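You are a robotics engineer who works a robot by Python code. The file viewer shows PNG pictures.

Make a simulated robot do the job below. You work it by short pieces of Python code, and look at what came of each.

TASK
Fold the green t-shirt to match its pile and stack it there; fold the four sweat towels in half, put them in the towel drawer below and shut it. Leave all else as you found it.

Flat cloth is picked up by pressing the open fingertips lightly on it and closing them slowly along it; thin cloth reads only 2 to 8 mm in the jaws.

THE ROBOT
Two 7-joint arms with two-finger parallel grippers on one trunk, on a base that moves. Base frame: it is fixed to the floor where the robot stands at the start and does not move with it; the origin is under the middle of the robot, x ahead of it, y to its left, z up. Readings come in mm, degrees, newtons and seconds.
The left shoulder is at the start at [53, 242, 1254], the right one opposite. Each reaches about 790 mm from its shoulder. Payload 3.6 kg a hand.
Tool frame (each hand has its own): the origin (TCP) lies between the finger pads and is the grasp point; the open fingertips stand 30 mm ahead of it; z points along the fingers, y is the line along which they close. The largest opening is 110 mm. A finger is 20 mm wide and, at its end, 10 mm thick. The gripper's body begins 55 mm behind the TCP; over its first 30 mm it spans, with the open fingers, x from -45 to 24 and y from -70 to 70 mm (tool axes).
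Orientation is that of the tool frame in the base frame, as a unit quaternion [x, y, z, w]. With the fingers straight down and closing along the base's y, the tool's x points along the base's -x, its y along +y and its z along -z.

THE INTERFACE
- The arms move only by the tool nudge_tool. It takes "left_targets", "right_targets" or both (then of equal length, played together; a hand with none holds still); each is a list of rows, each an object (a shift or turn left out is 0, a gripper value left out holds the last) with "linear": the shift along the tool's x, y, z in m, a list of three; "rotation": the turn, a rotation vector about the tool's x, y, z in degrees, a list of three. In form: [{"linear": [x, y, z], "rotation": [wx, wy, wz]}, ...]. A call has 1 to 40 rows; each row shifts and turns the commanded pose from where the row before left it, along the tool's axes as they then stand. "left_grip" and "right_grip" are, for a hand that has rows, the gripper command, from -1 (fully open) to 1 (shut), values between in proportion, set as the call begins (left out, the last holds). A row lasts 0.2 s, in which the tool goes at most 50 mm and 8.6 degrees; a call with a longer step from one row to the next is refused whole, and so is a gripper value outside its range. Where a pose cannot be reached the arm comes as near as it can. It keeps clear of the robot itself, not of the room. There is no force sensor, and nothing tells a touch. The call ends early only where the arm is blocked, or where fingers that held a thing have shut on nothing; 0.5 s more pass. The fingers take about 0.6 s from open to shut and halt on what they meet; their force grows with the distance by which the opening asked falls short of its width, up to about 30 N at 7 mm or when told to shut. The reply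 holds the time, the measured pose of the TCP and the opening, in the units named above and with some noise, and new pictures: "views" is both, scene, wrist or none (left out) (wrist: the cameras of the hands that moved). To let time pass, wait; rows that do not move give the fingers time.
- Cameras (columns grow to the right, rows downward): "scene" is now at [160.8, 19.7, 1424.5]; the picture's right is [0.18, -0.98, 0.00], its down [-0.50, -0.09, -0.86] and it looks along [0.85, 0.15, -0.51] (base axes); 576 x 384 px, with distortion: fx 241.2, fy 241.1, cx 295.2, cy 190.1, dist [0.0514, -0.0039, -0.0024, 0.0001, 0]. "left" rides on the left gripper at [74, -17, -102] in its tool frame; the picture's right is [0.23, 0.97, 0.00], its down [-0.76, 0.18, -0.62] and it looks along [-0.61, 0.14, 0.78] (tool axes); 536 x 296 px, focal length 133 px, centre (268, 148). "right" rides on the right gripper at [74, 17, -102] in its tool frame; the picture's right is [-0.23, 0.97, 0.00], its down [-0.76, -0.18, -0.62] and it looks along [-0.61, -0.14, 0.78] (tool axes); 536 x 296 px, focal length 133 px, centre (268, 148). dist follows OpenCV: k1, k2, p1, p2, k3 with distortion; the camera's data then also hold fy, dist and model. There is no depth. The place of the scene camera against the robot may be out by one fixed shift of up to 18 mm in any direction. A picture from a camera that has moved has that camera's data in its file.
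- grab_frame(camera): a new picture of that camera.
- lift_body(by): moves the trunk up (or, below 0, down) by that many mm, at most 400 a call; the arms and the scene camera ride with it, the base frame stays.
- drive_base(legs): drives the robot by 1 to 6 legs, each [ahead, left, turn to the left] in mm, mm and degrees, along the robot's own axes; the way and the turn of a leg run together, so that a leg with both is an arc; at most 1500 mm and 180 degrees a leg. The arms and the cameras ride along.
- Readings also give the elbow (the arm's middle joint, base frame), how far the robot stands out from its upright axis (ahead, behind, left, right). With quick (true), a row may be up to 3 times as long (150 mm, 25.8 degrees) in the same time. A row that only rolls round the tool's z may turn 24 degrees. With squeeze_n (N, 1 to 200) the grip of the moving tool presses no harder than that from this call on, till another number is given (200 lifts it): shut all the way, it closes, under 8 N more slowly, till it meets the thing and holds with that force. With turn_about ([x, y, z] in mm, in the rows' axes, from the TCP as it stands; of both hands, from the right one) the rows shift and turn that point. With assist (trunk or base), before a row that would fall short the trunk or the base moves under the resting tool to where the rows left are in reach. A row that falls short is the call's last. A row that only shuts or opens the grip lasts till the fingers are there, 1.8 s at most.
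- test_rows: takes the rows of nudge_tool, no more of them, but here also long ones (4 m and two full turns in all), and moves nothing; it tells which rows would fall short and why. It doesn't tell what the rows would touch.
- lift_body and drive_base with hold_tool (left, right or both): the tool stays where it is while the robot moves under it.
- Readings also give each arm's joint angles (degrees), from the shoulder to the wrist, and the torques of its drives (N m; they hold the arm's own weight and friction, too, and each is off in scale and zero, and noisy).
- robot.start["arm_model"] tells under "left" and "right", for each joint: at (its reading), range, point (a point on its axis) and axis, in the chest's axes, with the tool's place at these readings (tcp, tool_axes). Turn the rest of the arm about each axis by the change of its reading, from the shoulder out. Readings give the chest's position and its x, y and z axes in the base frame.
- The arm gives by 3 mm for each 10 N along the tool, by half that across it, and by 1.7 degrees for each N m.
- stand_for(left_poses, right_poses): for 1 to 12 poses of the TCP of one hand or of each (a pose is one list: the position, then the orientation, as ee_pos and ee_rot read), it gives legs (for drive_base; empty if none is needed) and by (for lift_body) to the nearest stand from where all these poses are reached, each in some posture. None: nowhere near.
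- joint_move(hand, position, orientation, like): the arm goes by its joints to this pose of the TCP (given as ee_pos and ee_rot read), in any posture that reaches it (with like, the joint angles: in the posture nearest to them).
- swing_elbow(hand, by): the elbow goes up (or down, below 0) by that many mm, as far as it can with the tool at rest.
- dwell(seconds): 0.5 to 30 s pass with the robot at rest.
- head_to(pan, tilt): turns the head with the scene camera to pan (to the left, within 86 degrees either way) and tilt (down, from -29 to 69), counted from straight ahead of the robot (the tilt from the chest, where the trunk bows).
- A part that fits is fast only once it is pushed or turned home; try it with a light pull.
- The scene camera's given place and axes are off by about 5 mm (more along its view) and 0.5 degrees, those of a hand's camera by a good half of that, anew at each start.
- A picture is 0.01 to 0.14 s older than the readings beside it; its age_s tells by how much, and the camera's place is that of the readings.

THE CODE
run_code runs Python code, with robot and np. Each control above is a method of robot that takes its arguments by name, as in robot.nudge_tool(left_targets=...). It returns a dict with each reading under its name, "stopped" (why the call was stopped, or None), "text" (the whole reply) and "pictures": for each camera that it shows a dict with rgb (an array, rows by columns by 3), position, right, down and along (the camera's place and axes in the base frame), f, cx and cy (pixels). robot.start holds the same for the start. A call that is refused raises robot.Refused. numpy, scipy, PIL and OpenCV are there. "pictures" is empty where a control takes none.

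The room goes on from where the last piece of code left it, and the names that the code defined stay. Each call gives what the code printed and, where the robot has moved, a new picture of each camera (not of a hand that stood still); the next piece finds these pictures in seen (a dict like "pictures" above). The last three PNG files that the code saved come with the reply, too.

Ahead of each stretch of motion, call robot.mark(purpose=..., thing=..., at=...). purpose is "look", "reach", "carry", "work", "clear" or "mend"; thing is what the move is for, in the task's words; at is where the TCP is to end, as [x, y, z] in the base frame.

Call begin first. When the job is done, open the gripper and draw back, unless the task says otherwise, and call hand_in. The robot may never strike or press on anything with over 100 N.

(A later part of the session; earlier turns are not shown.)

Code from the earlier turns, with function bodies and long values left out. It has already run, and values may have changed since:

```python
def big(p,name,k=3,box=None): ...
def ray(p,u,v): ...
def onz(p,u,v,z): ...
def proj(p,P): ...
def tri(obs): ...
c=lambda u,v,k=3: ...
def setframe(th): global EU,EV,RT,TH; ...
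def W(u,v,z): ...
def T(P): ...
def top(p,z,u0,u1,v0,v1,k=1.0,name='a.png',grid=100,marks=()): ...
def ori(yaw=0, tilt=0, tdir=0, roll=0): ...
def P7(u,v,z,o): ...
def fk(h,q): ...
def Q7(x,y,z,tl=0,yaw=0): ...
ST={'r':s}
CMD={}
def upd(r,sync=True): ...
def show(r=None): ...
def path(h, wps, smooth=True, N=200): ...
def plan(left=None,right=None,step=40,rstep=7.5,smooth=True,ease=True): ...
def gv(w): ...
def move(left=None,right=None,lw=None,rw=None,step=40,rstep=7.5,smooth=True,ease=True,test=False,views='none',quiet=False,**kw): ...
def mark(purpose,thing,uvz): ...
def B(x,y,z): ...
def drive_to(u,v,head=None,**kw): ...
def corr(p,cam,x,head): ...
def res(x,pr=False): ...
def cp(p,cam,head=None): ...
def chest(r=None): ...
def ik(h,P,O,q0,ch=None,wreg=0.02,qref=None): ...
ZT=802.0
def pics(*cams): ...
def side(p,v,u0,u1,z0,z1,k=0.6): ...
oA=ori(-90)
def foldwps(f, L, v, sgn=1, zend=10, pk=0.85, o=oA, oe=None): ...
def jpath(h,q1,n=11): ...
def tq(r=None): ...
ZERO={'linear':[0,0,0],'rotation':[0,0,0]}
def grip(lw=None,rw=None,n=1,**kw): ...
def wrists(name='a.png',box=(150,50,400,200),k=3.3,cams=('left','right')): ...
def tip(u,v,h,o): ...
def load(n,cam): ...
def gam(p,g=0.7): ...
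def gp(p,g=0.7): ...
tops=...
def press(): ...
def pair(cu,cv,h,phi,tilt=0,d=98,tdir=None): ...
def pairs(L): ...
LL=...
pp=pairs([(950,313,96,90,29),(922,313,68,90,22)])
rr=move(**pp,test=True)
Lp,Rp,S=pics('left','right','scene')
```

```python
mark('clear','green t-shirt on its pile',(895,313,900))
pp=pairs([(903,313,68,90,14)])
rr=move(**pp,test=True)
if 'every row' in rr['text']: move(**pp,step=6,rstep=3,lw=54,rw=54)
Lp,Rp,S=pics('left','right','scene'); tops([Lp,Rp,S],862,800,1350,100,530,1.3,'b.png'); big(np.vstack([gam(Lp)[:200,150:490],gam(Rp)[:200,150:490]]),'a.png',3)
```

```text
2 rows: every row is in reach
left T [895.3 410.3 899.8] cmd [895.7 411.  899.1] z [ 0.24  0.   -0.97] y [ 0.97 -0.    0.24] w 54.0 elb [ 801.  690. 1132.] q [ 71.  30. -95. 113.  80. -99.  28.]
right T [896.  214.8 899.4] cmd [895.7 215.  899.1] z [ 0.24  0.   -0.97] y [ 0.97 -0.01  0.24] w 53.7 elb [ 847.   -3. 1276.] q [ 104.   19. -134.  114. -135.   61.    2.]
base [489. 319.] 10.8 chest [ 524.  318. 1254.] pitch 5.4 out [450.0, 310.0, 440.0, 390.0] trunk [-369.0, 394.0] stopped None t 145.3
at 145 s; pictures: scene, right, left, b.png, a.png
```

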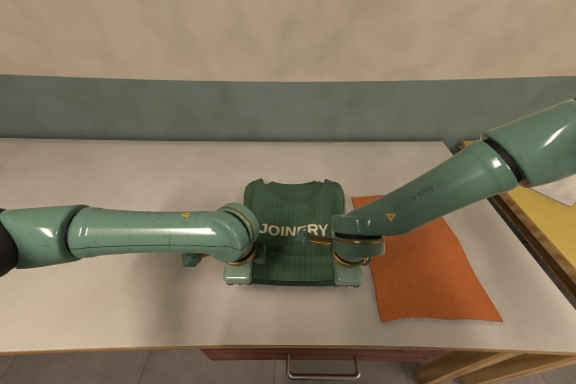

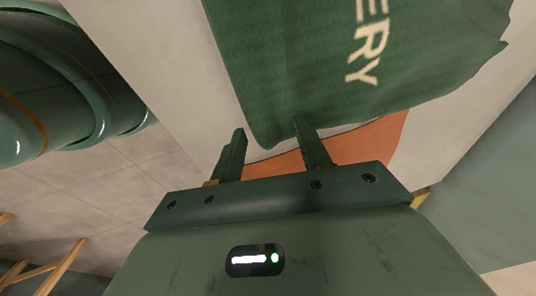

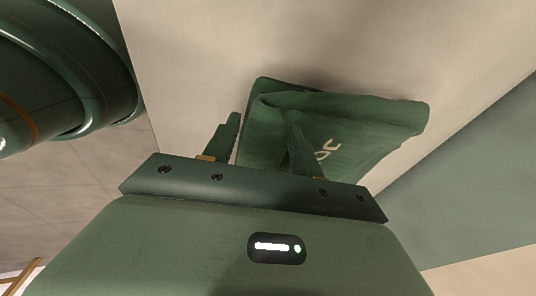

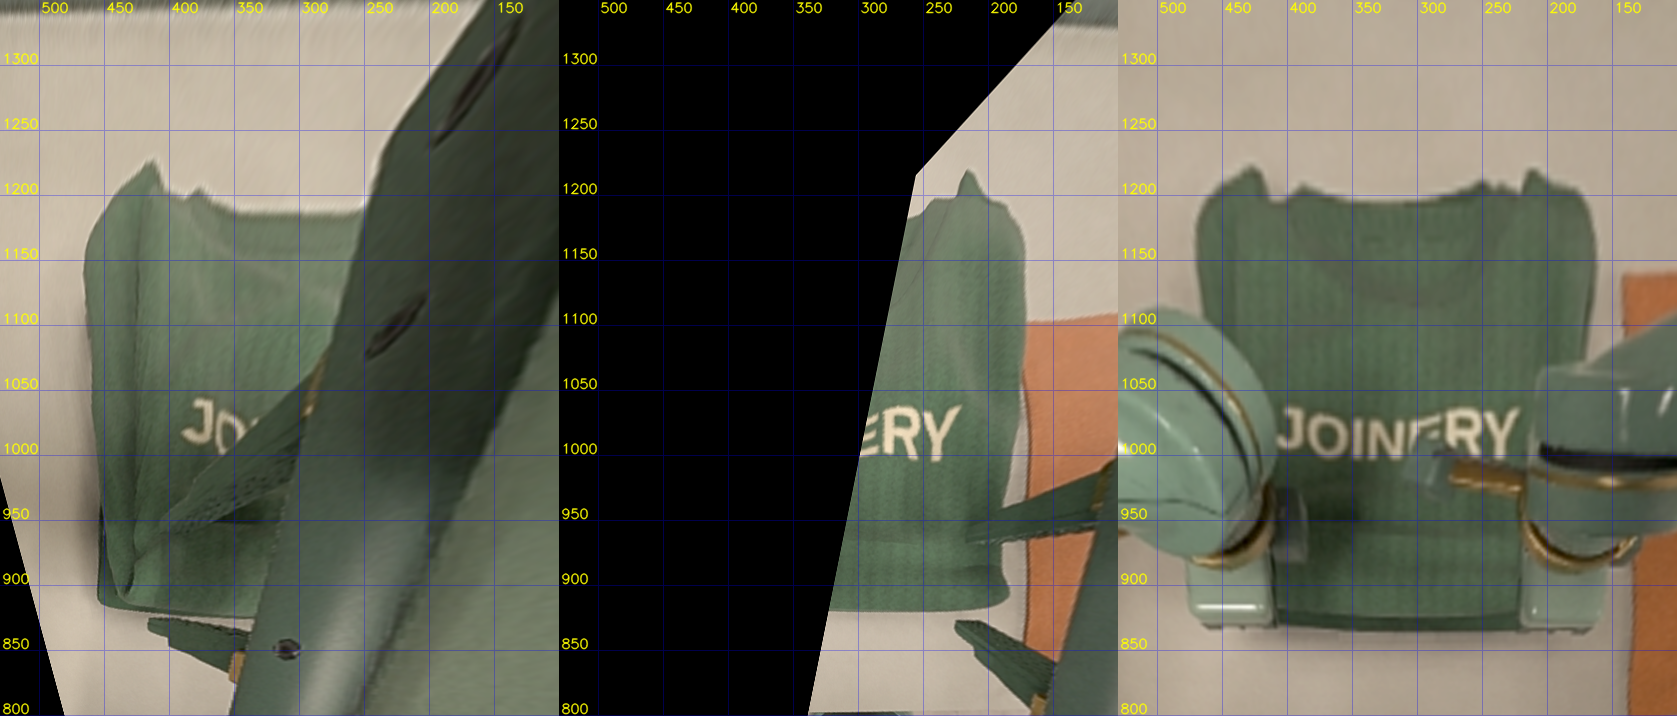

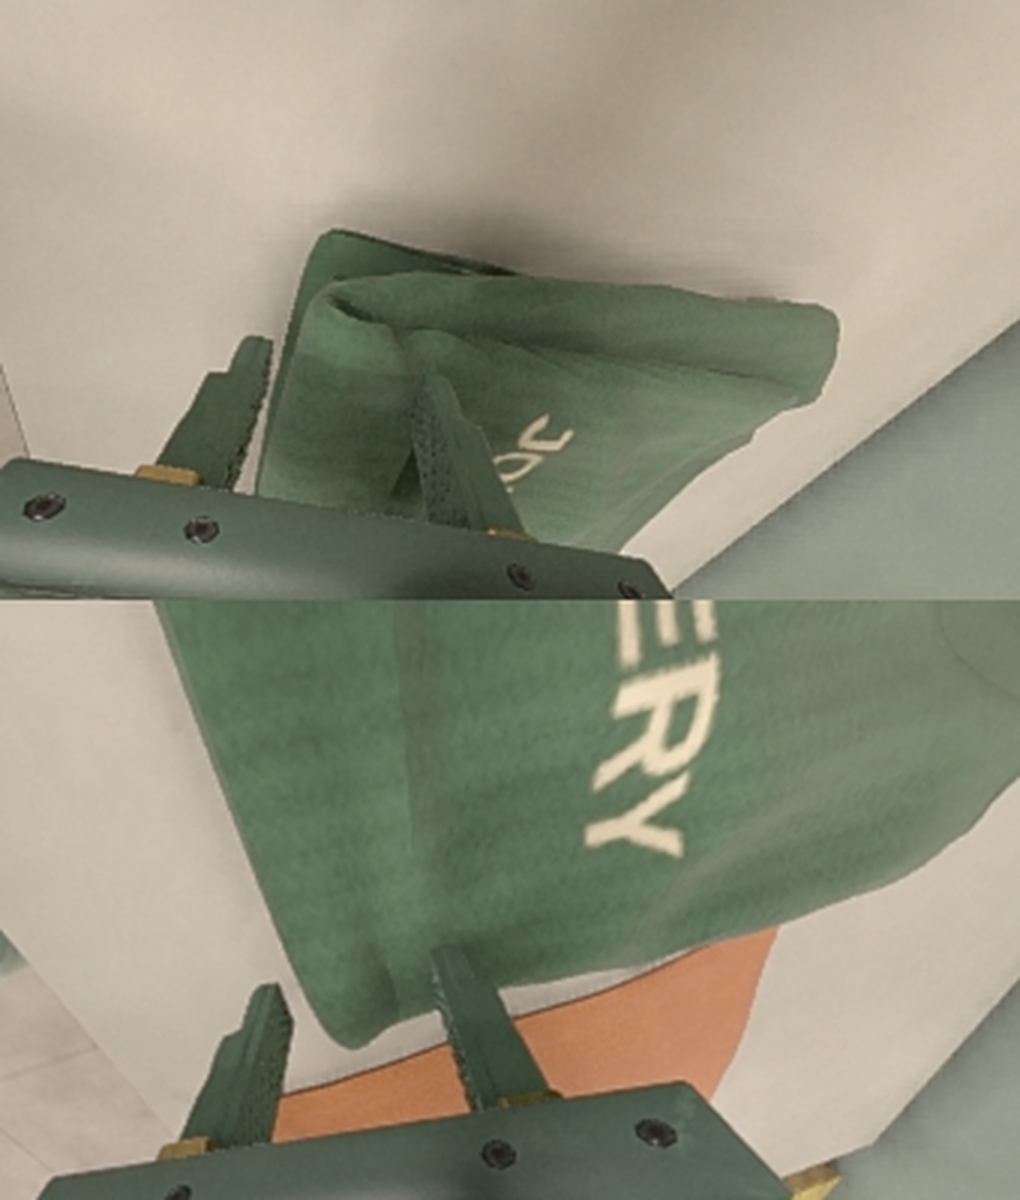

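```python
wl=[tip(890,415,125,ori(-90,6)),tip(850,500,150,oA)]
wr=[tip(890,205,125,ori(-90,6)),tip(850,60,150,oA)]
rr=move(left=wl,right=wr,test=True)
if 'every row' in rr['text']: move(left=wl,right=wr,lw=44,rw=44)
Lp,Rp,S=pics('left','right','scene'); tops([Lp,S],862,800,1350,100,530,1.6,'b.png'); big(gam(S),'a.png',7,(200,150,400,310)); big(gam(Lp),'c.png',5,(200,0,536,220))
```

```text
7 rows: every row is in reach
left T [849.9 499.5 982.5] cmd [850. 500. 982.] z [-0.  0. -1.] y [ 1. -0. -0.] w 44.0 elb [ 764.  775. 1197.] q [  82.   48.  -91.  126.  109. -105.   21.]
right T [850.1  60.4 982.2] cmd [850.  60. 982.] z [-0.  0. -1.] y [ 1. -0. -0.] w 43.5 elb [ 727. -176. 1287.] q [ 111.   58. -126.  128. -120.   79.  -44.]
base [489. 319.] 10.8 chest [ 524.  318. 1254.] pitch 5.4 out [420.0, 310.0, 520.0, 570.0] trunk [-369.0, 394.0] stopped None t 147.2
at 147 s; pictures: scene, right, left, b.png, a.png, c.png
```

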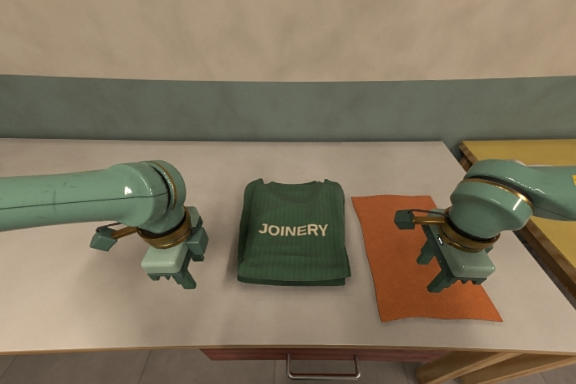

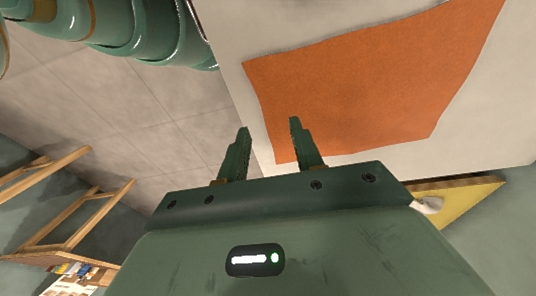

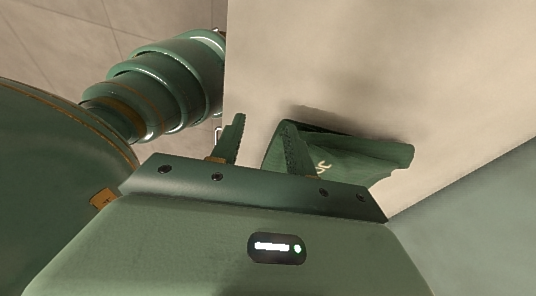

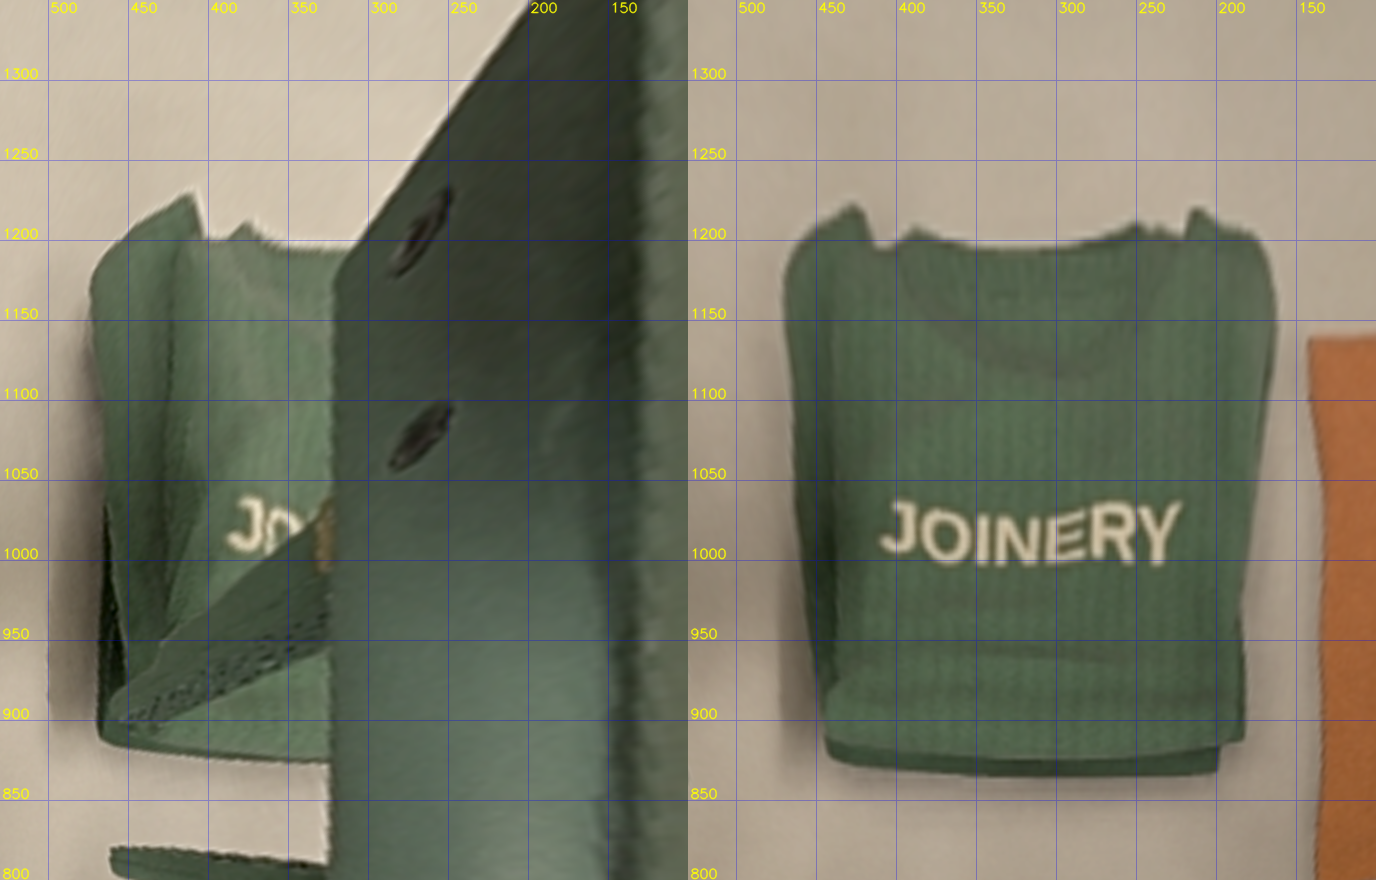

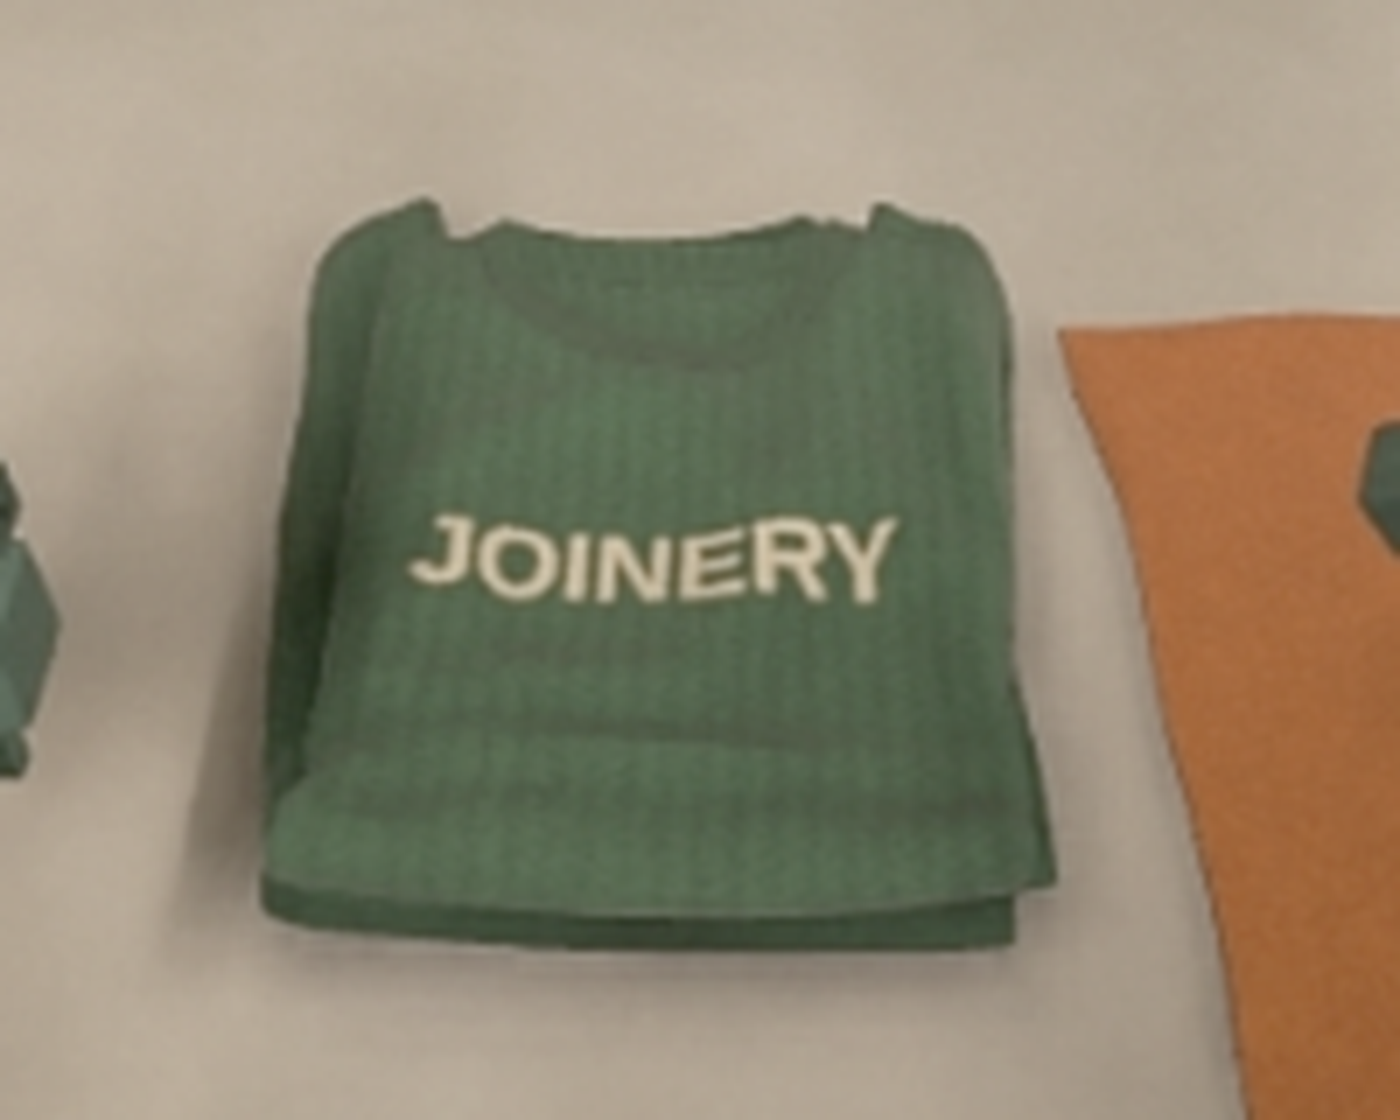

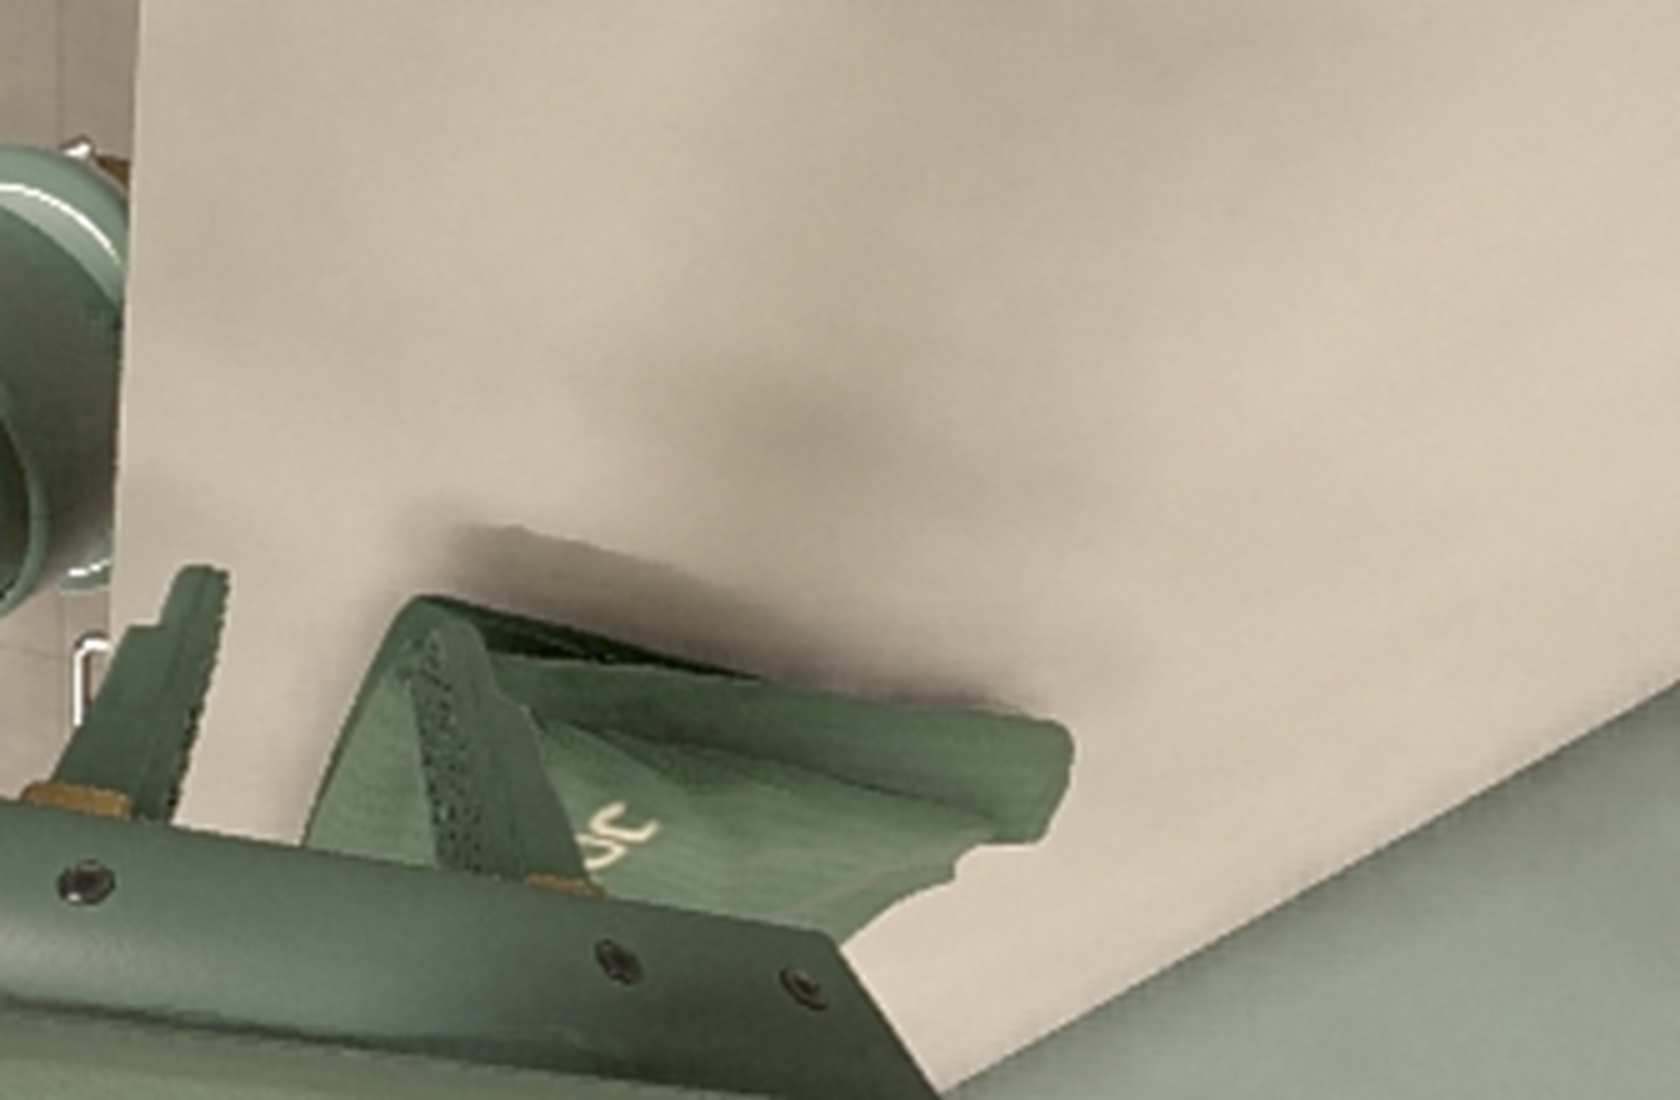

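```python
mark('work','green t-shirt (pat its sides flush with the pile)',(1135,315,872))
r=upd(robot.lift_body(by=-110))
wl=[tip(1135,498,42,oA),tip(1135,452,42,oA)]
wr=[tip(1135,132,42,oA),tip(1135,178,42,oA)]
rr=move(left=wl,right=wr,test=True)
if 'every row' in rr['text']:
    move(left=wl[:1],right=wr[:1],lw=80,rw=80)
    Lp,Rp,S=pics('left','right','scene'); big(np.vstack([gam(Lp),gam(Rp)]),'a.png',2.5); tops([Lp,Rp,S],850,950,1300,100,530,1.3,'b.png')
```

```text
13 rows: every row is in reach
left T [1135.8  498.5  873.7] cmd [1135.  498.  874.] z [-0.01  0.   -1.  ] y [ 1.   -0.   -0.01] w 79.9 elb [ 878.  626. 1091.] q [  90.   17.  -84.   50.  114. -104.  -26.]
right T [1134.4  132.4  875.1] cmd [1135.  132.  874.] z [ 0.  0. -1.] y [1. 0. 0.] w 79.7 elb [ 880.    0. 1112.] q [  96.   20.  -96.   53. -118.   97.  -86.]
base [489. 319.] 10.8 chest [ 558.  318. 1146.] pitch 10.8 out [710.0, 310.0, 380.0, 390.0] trunk [-259.0, 504.0] stopped None t 151.1
at 151 s; pictures: scene, right, left, a.png, b.png
```

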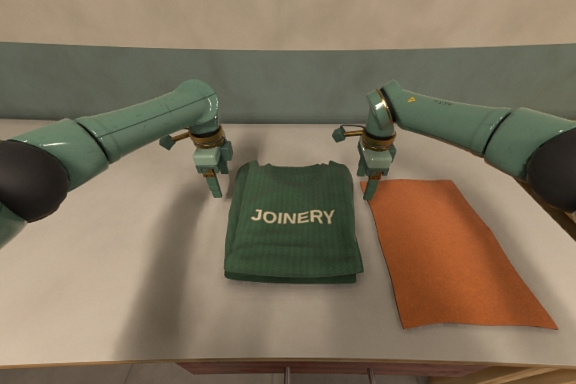

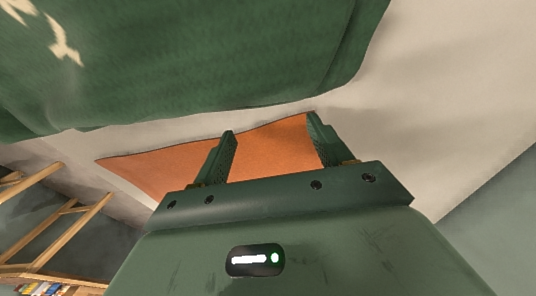

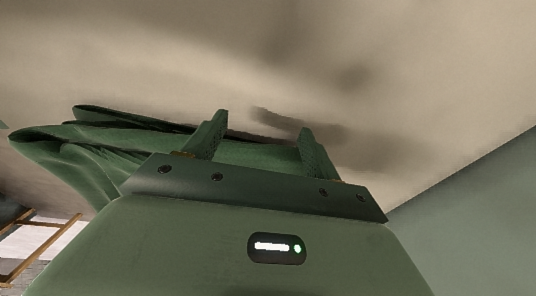

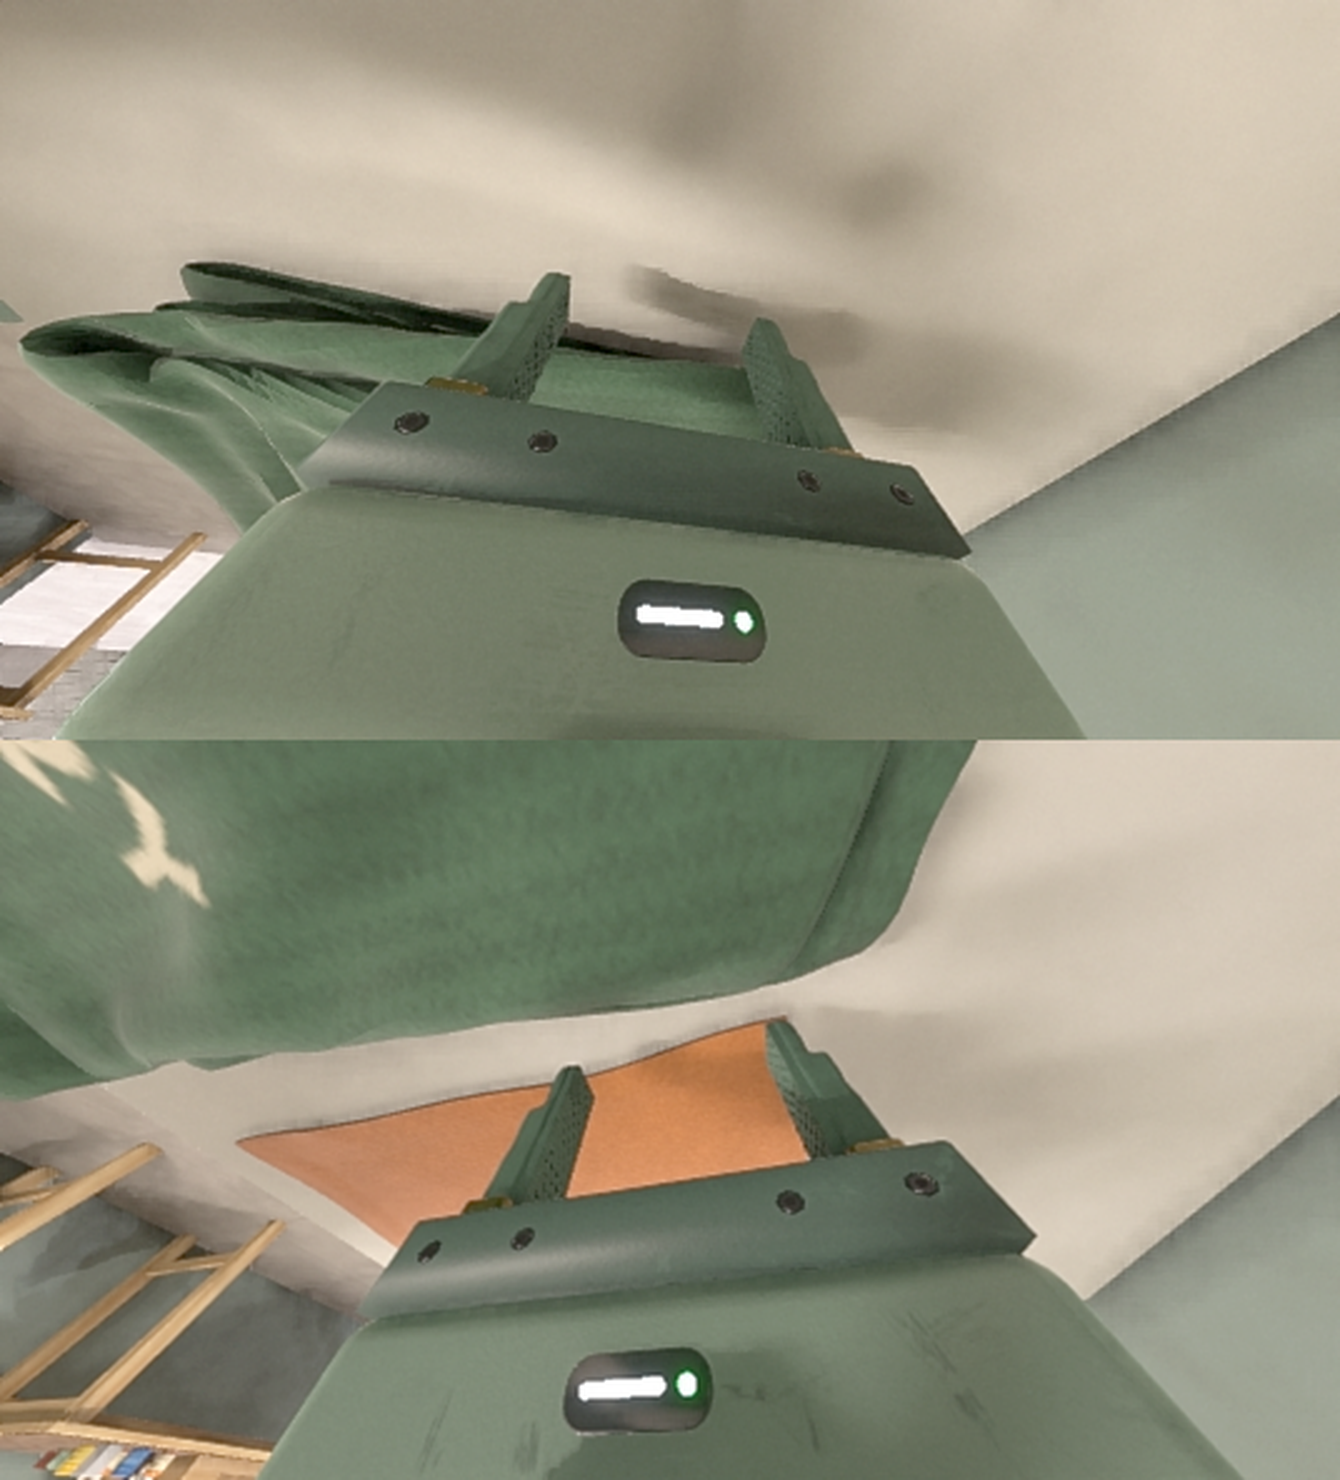

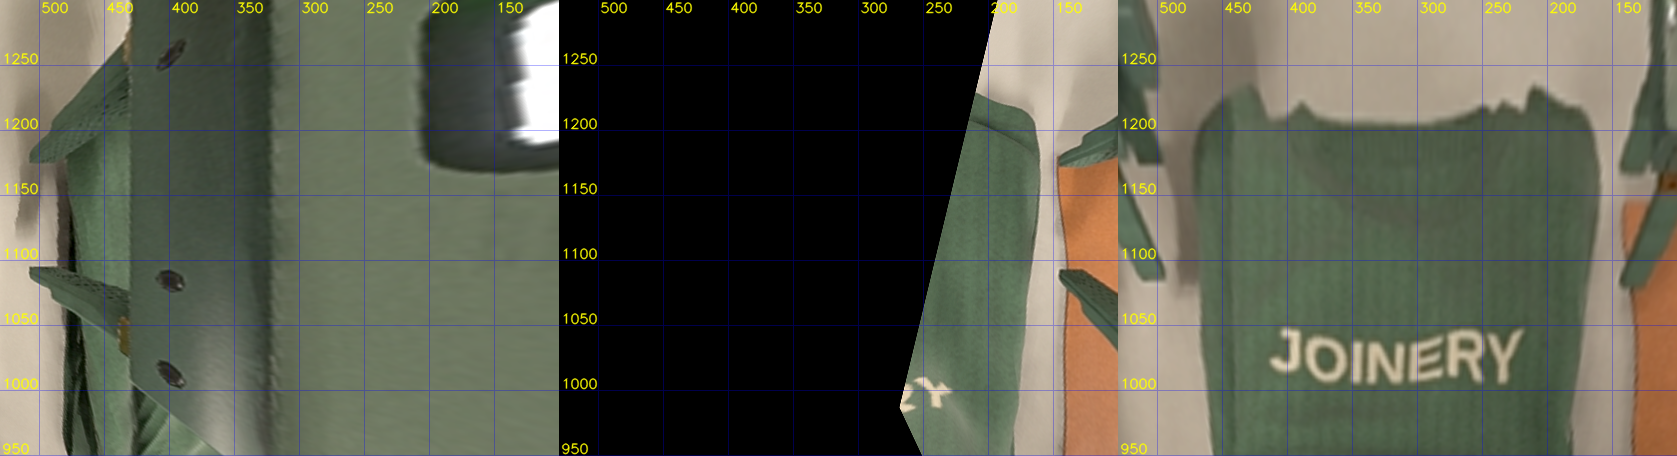

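```python
wl=[tip(1135,485,33,oA),tip(1135,459,35,oA),tip(1135,446,50,oA)]
wr=[tip(1135,146,33,oA),tip(1135,171,35,oA),tip(1135,184,50,oA)]
move(left=wl,right=wr,step=8,quiet=True)
S=pics('scene'); S_a=S
wl=[tip(1130,475,62,oA),tip(1040,490,110,oA)]
wr=[tip(1130,155,62,oA),tip(1040,110,110,oA)]
move(left=wl,right=wr,step=25)
Lp,Rp,S=pics('left','right','scene'); tops([S_a,S,Lp],855,850,1300,100,530,1.3,'b.png'); big(gam(S),'a.png',7,(200,140,400,300))
```

```text
left T [1040.5  490.2  940.7] cmd [1040.  490.  942.] z [ 0.    0.01 -1.  ] y [1. 0. 0.] w 79.9 elb [ 851.  710. 1131.] q [  98.   34.  -88.   89.  123. -110.    1.]
right T [1039.9  110.8  941.9] cmd [1040.  110.  942.] z [ 0. -0. -1.] y [ 1. -0.  0.] w 79.7 elb [ 838.  -98. 1154.] q [ 104.   39.  -97.   91. -120.  103.  -70.]
base [489. 319.] 10.8 chest [ 558.  318. 1146.] pitch 10.8 out [610.0, 310.0, 460.0, 490.0] trunk [-259.0, 504.0] stopped None t 155.0
at 155 s; pictures: scene, right, left, b.png, a.png
```

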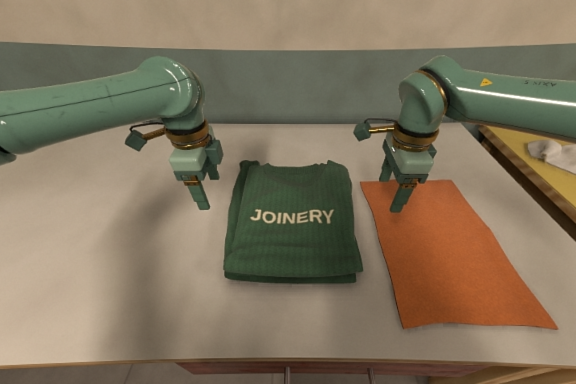

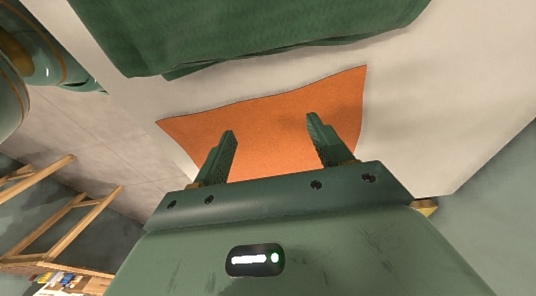

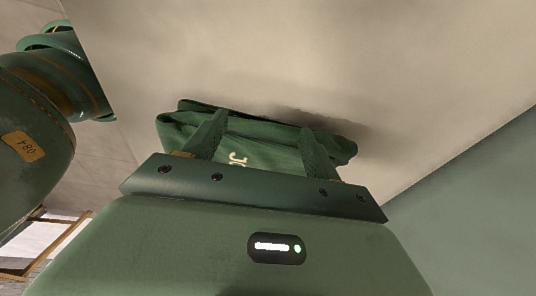

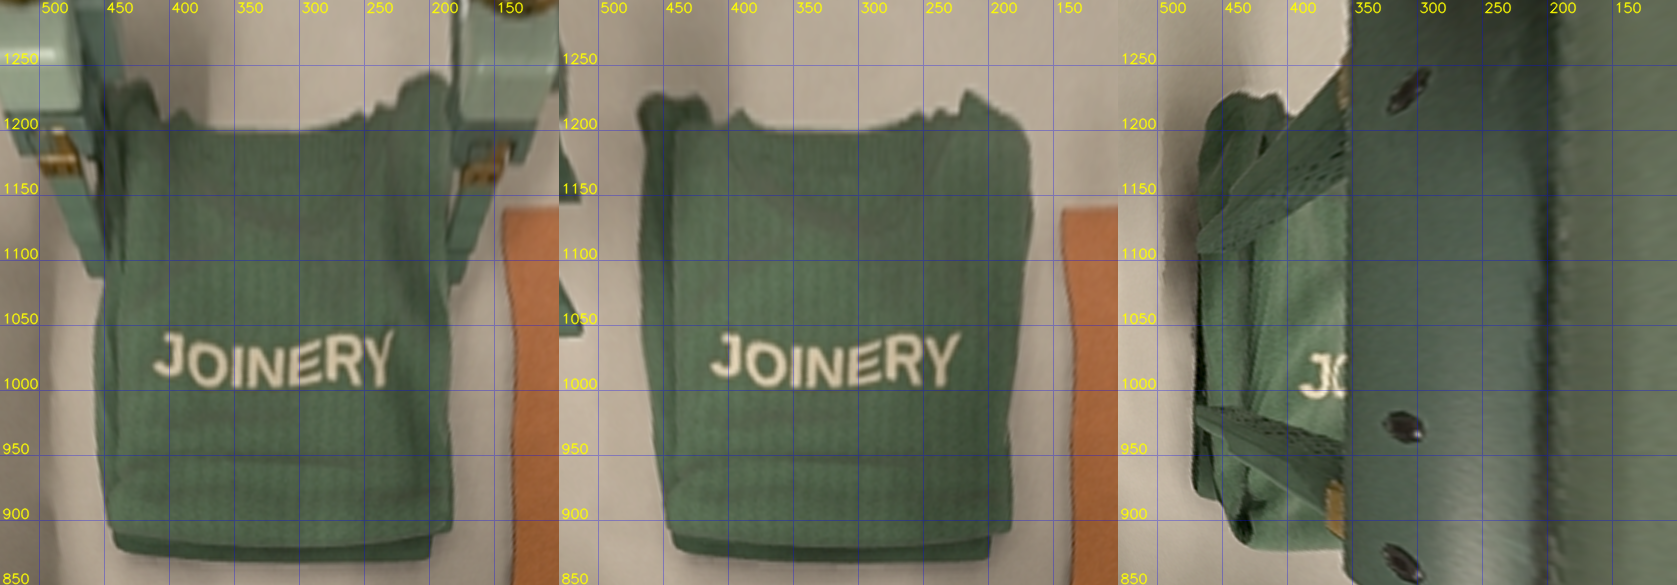

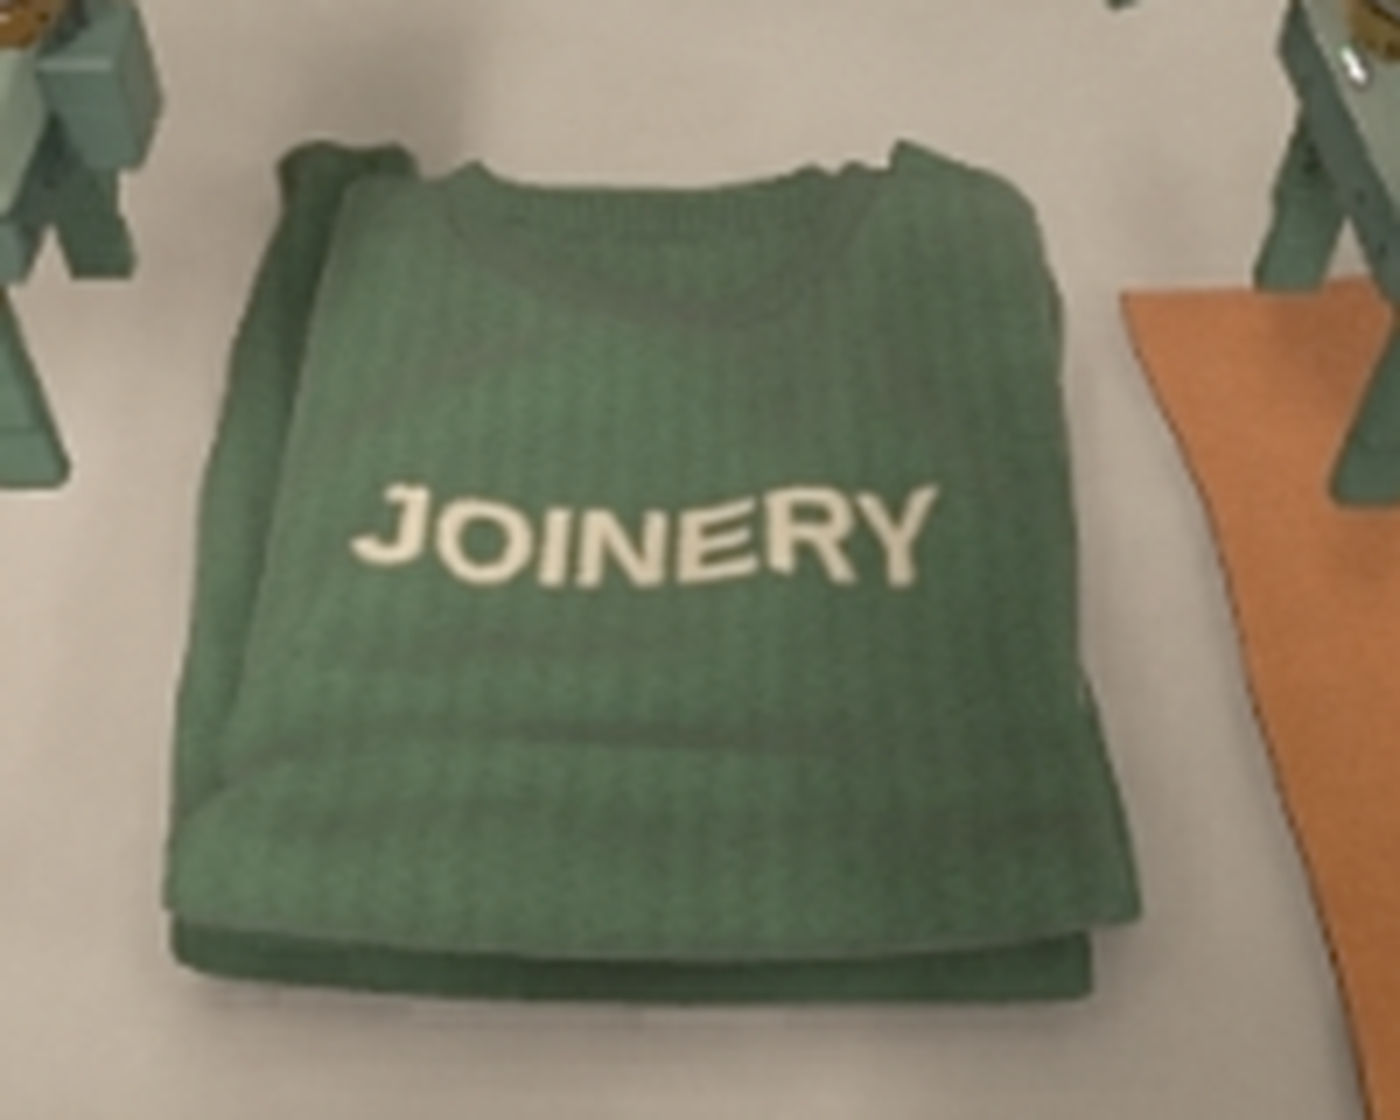

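```python
mark('reach','orange sweat towel, near corners',(830,-12,835))
r=drive_to(370,-12)
wl=[tip(860,115,90,oA),tip(828,101,30,oA)]
wr=[tip(870,-150,90,oA),tip(836,-126,30,oA)]
rr=move(left=wl,right=wr,test=True)
if 'every row' in rr['text']: move(left=wl,right=wr,lw=42,rw=42)
Lp,Rp,S=pics('left','right','scene'); tops([Lp,Rp,S],ZT+3,750,1250,-200,180,1.45,'b.png')
```

```text
left T [922.  158.2 941.1] cmd [922.  158.2 941.1] z [ 0.    0.01 -1.  ] y [ 1. -0.  0.] w 79.9 elb [ 733.  378. 1132.] q [  98.   34.  -88.   89.  123. -110.    1.]
right T [ 920.6 -221.2  942.4] cmd [ 920.6 -221.2  942.4] z [ 0. -0. -1.] y [ 1. -0.  0.] w 79.7 elb [ 719. -429. 1155.] q [ 104.   39.  -97.   91. -120.  103.  -70.]
base [372. -13.] 10.5 chest [ 439.  -13. 1146.] pitch 10.8 out [610.0, 300.0, 460.0, 490.0] trunk [-259.0, 504.0] stopped None t 158.0
5 rows: every row is in reach
left T [827.9 100.8 862.4] cmd [828. 101. 862.] z [ 0. -0. -1.] y [ 1. -0.  0.] w 42.1 elb [ 732.  372. 1090.] q [  90.   32.  -94.  108.  110. -101.   17.]
right T [ 836.  -125.3  861.7] cmd [ 836. -126.  862.] z [ 0.  0. -1.] y [ 1. -0.  0.] w 41.6 elb [ 737. -393. 1103.] q [  93.   32.  -98.  106. -129.   97.  -44.]
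base [372. -13.] 10.5 chest [ 440.  -13. 1146.] pitch 10.8 out [520.0, 300.0, 450.0, 440.0] trunk [-259.0, 504.0] stopped None t 159.3
at 159 s; pictures: scene, right, left, b.png
```

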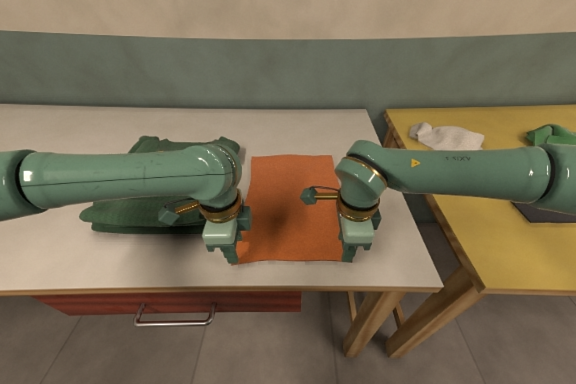

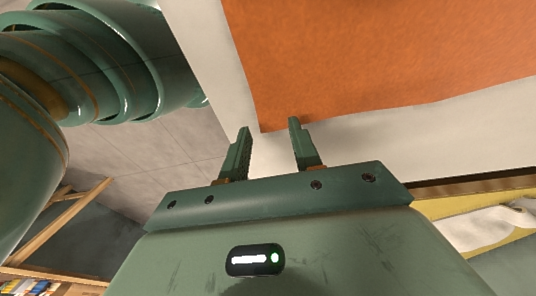

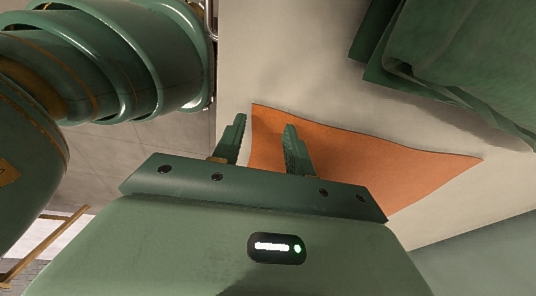

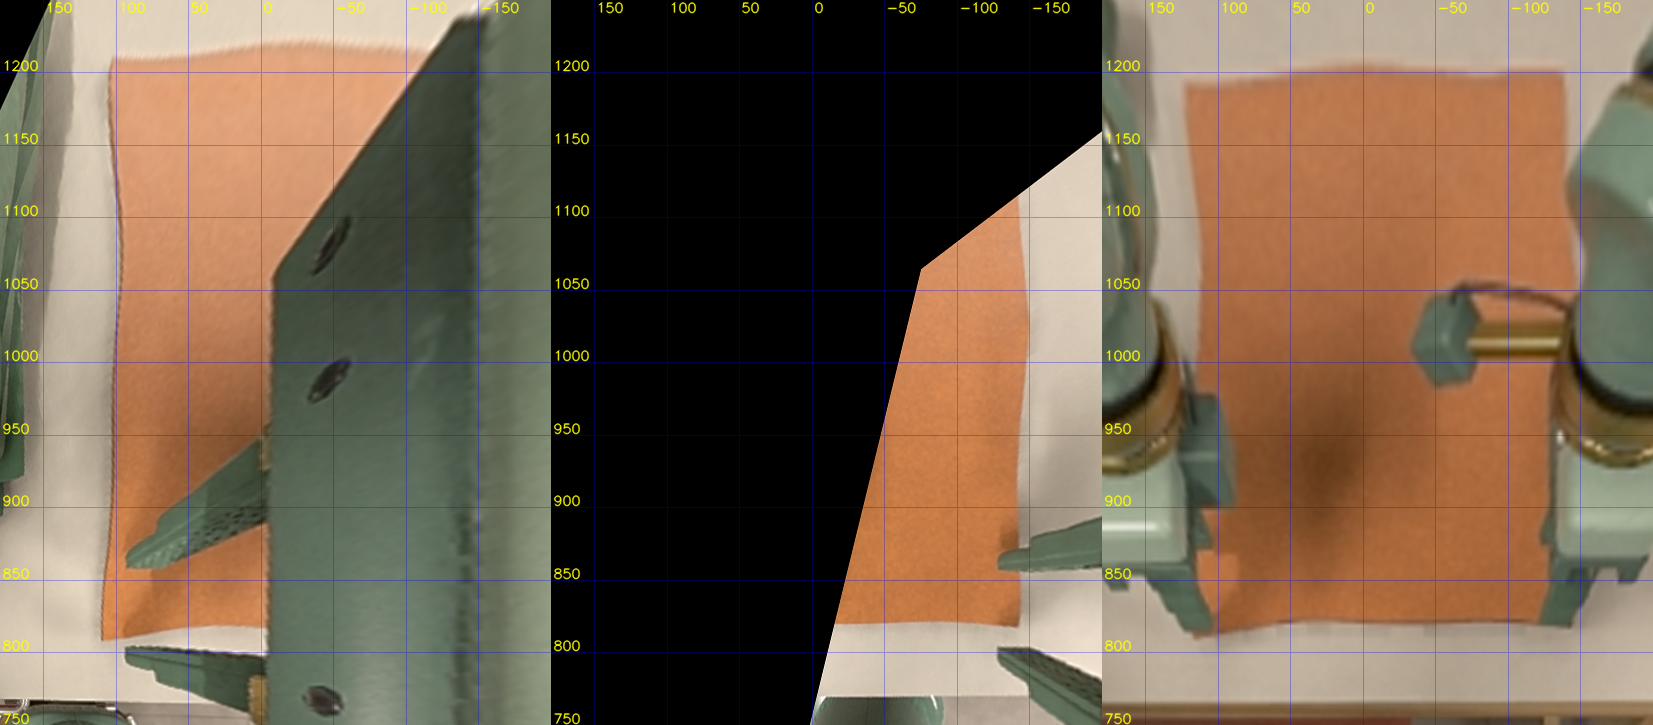

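```python
def pinch(left=None,right=None,lo=1.2,hi=7,step=9):
    a={}
    if left: a['left']=left
    if right: a['right']=right
    move(**a,step=step,quiet=True); p=press(); print('press',{h:p[h] for h in a})
    for it in range(3):
        need={h:[(tuple(T(CMD[h][0])-[0,0,3.0]),None)] for h in a if p[h]<lo}
        if not need: break
        move(**need,step=5,quiet=True); p=press(); print('press',{h:p[h] for h in a})
    if any(p[h]>hi or p[h]<lo for h in a): show(); raise RuntimeError('press out of range')
    g=(0 if left else None,0 if right else None)
    r=upd(robot.nudge_tool(squeeze_n=7,**{k:v for h in a for k,v in((h+'_targets',[ZERO]),(h+'_grip',1))}),False)
    return grip(*g,squeeze_n=200)
oT=ori(-90,2)
pinch([tip(826,93,-1,oT)],[tip(835,-125,-0.5,oT)]); wrists();
if min(ST['r']['left_width'],ST['r']['right_width'])>1.5:
    mark('work','orange sweat towel (fold in half)',(960,-15,850))
    wl=[tip(818,93,12,oT),tip(642,93,22,ori(-90,-20))]; wr=[tip(827,-125,12,oT),tip(647,-125,22,ori(-90,-20))]
    rr=move(left=wl,right=wr,test=True)
    if 'every row' in rr['text']: move(left=wl,right=wr,step=30)
    Lp,Rp,S=pics('left','right','scene'); tops([Lp,Rp,S],ZT+3,600,1100,-200,180,1.45,'b.png')
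```

```text
press {'left': np.float64(2.7), 'right': np.float64(2.5)}
left T [825.2  92.8 834.2] cmd [825.  93. 831.] z [ 0.04 -0.01 -1.  ] y [ 1.   -0.01  0.04] w 7.0 elb [ 731.  366. 1071.] q [ 86.  31. -95. 107. 102. -98.  18.]
right T [ 835.4 -124.3  834.6] cmd [ 834.  -125.   831.5] z [ 0.05  0.   -1.  ] y [1.   0.   0.05] w 4.3 elb [ 734. -392. 1087.] q [  90.   32.  -99.  106. -133.   93.  -40.]
base [372. -13.] 10.5 chest [ 439.  -13. 1146.] pitch 10.7 out [520.0, 300.0, 440.0, 440.0] trunk [-259.0, 504.0] stopped None t 163.7
6 rows: every row is in reach
left T [652.7  93.5 852.8] cmd [652.3  93.  852.2] z [-0.34 -0.   -0.94] y [ 0.94 -0.   -0.34] w 4.3 elb [ 724.  381. 1076.] q [  88.   34. -101.  129.  120.  -97.   34.]
right T [ 657.2 -124.5  851.9] cmd [ 657.3 -125.   852.2] z [-0.34  0.   -0.94] y [ 0.94  0.   -0.34] w 4.3 elb [ 717. -413. 1062.] q [  84.   36.  -97.  129. -123.  102.  -29.]
base [372. -13.] 10.5 chest [ 439.  -13. 1146.] pitch 10.8 out [430.0, 300.0, 460.0, 460.0] trunk [-259.0, 504.0] stopped None t 165.9
at 166 s; pictures: scene, right, left, a.png, b.png
```

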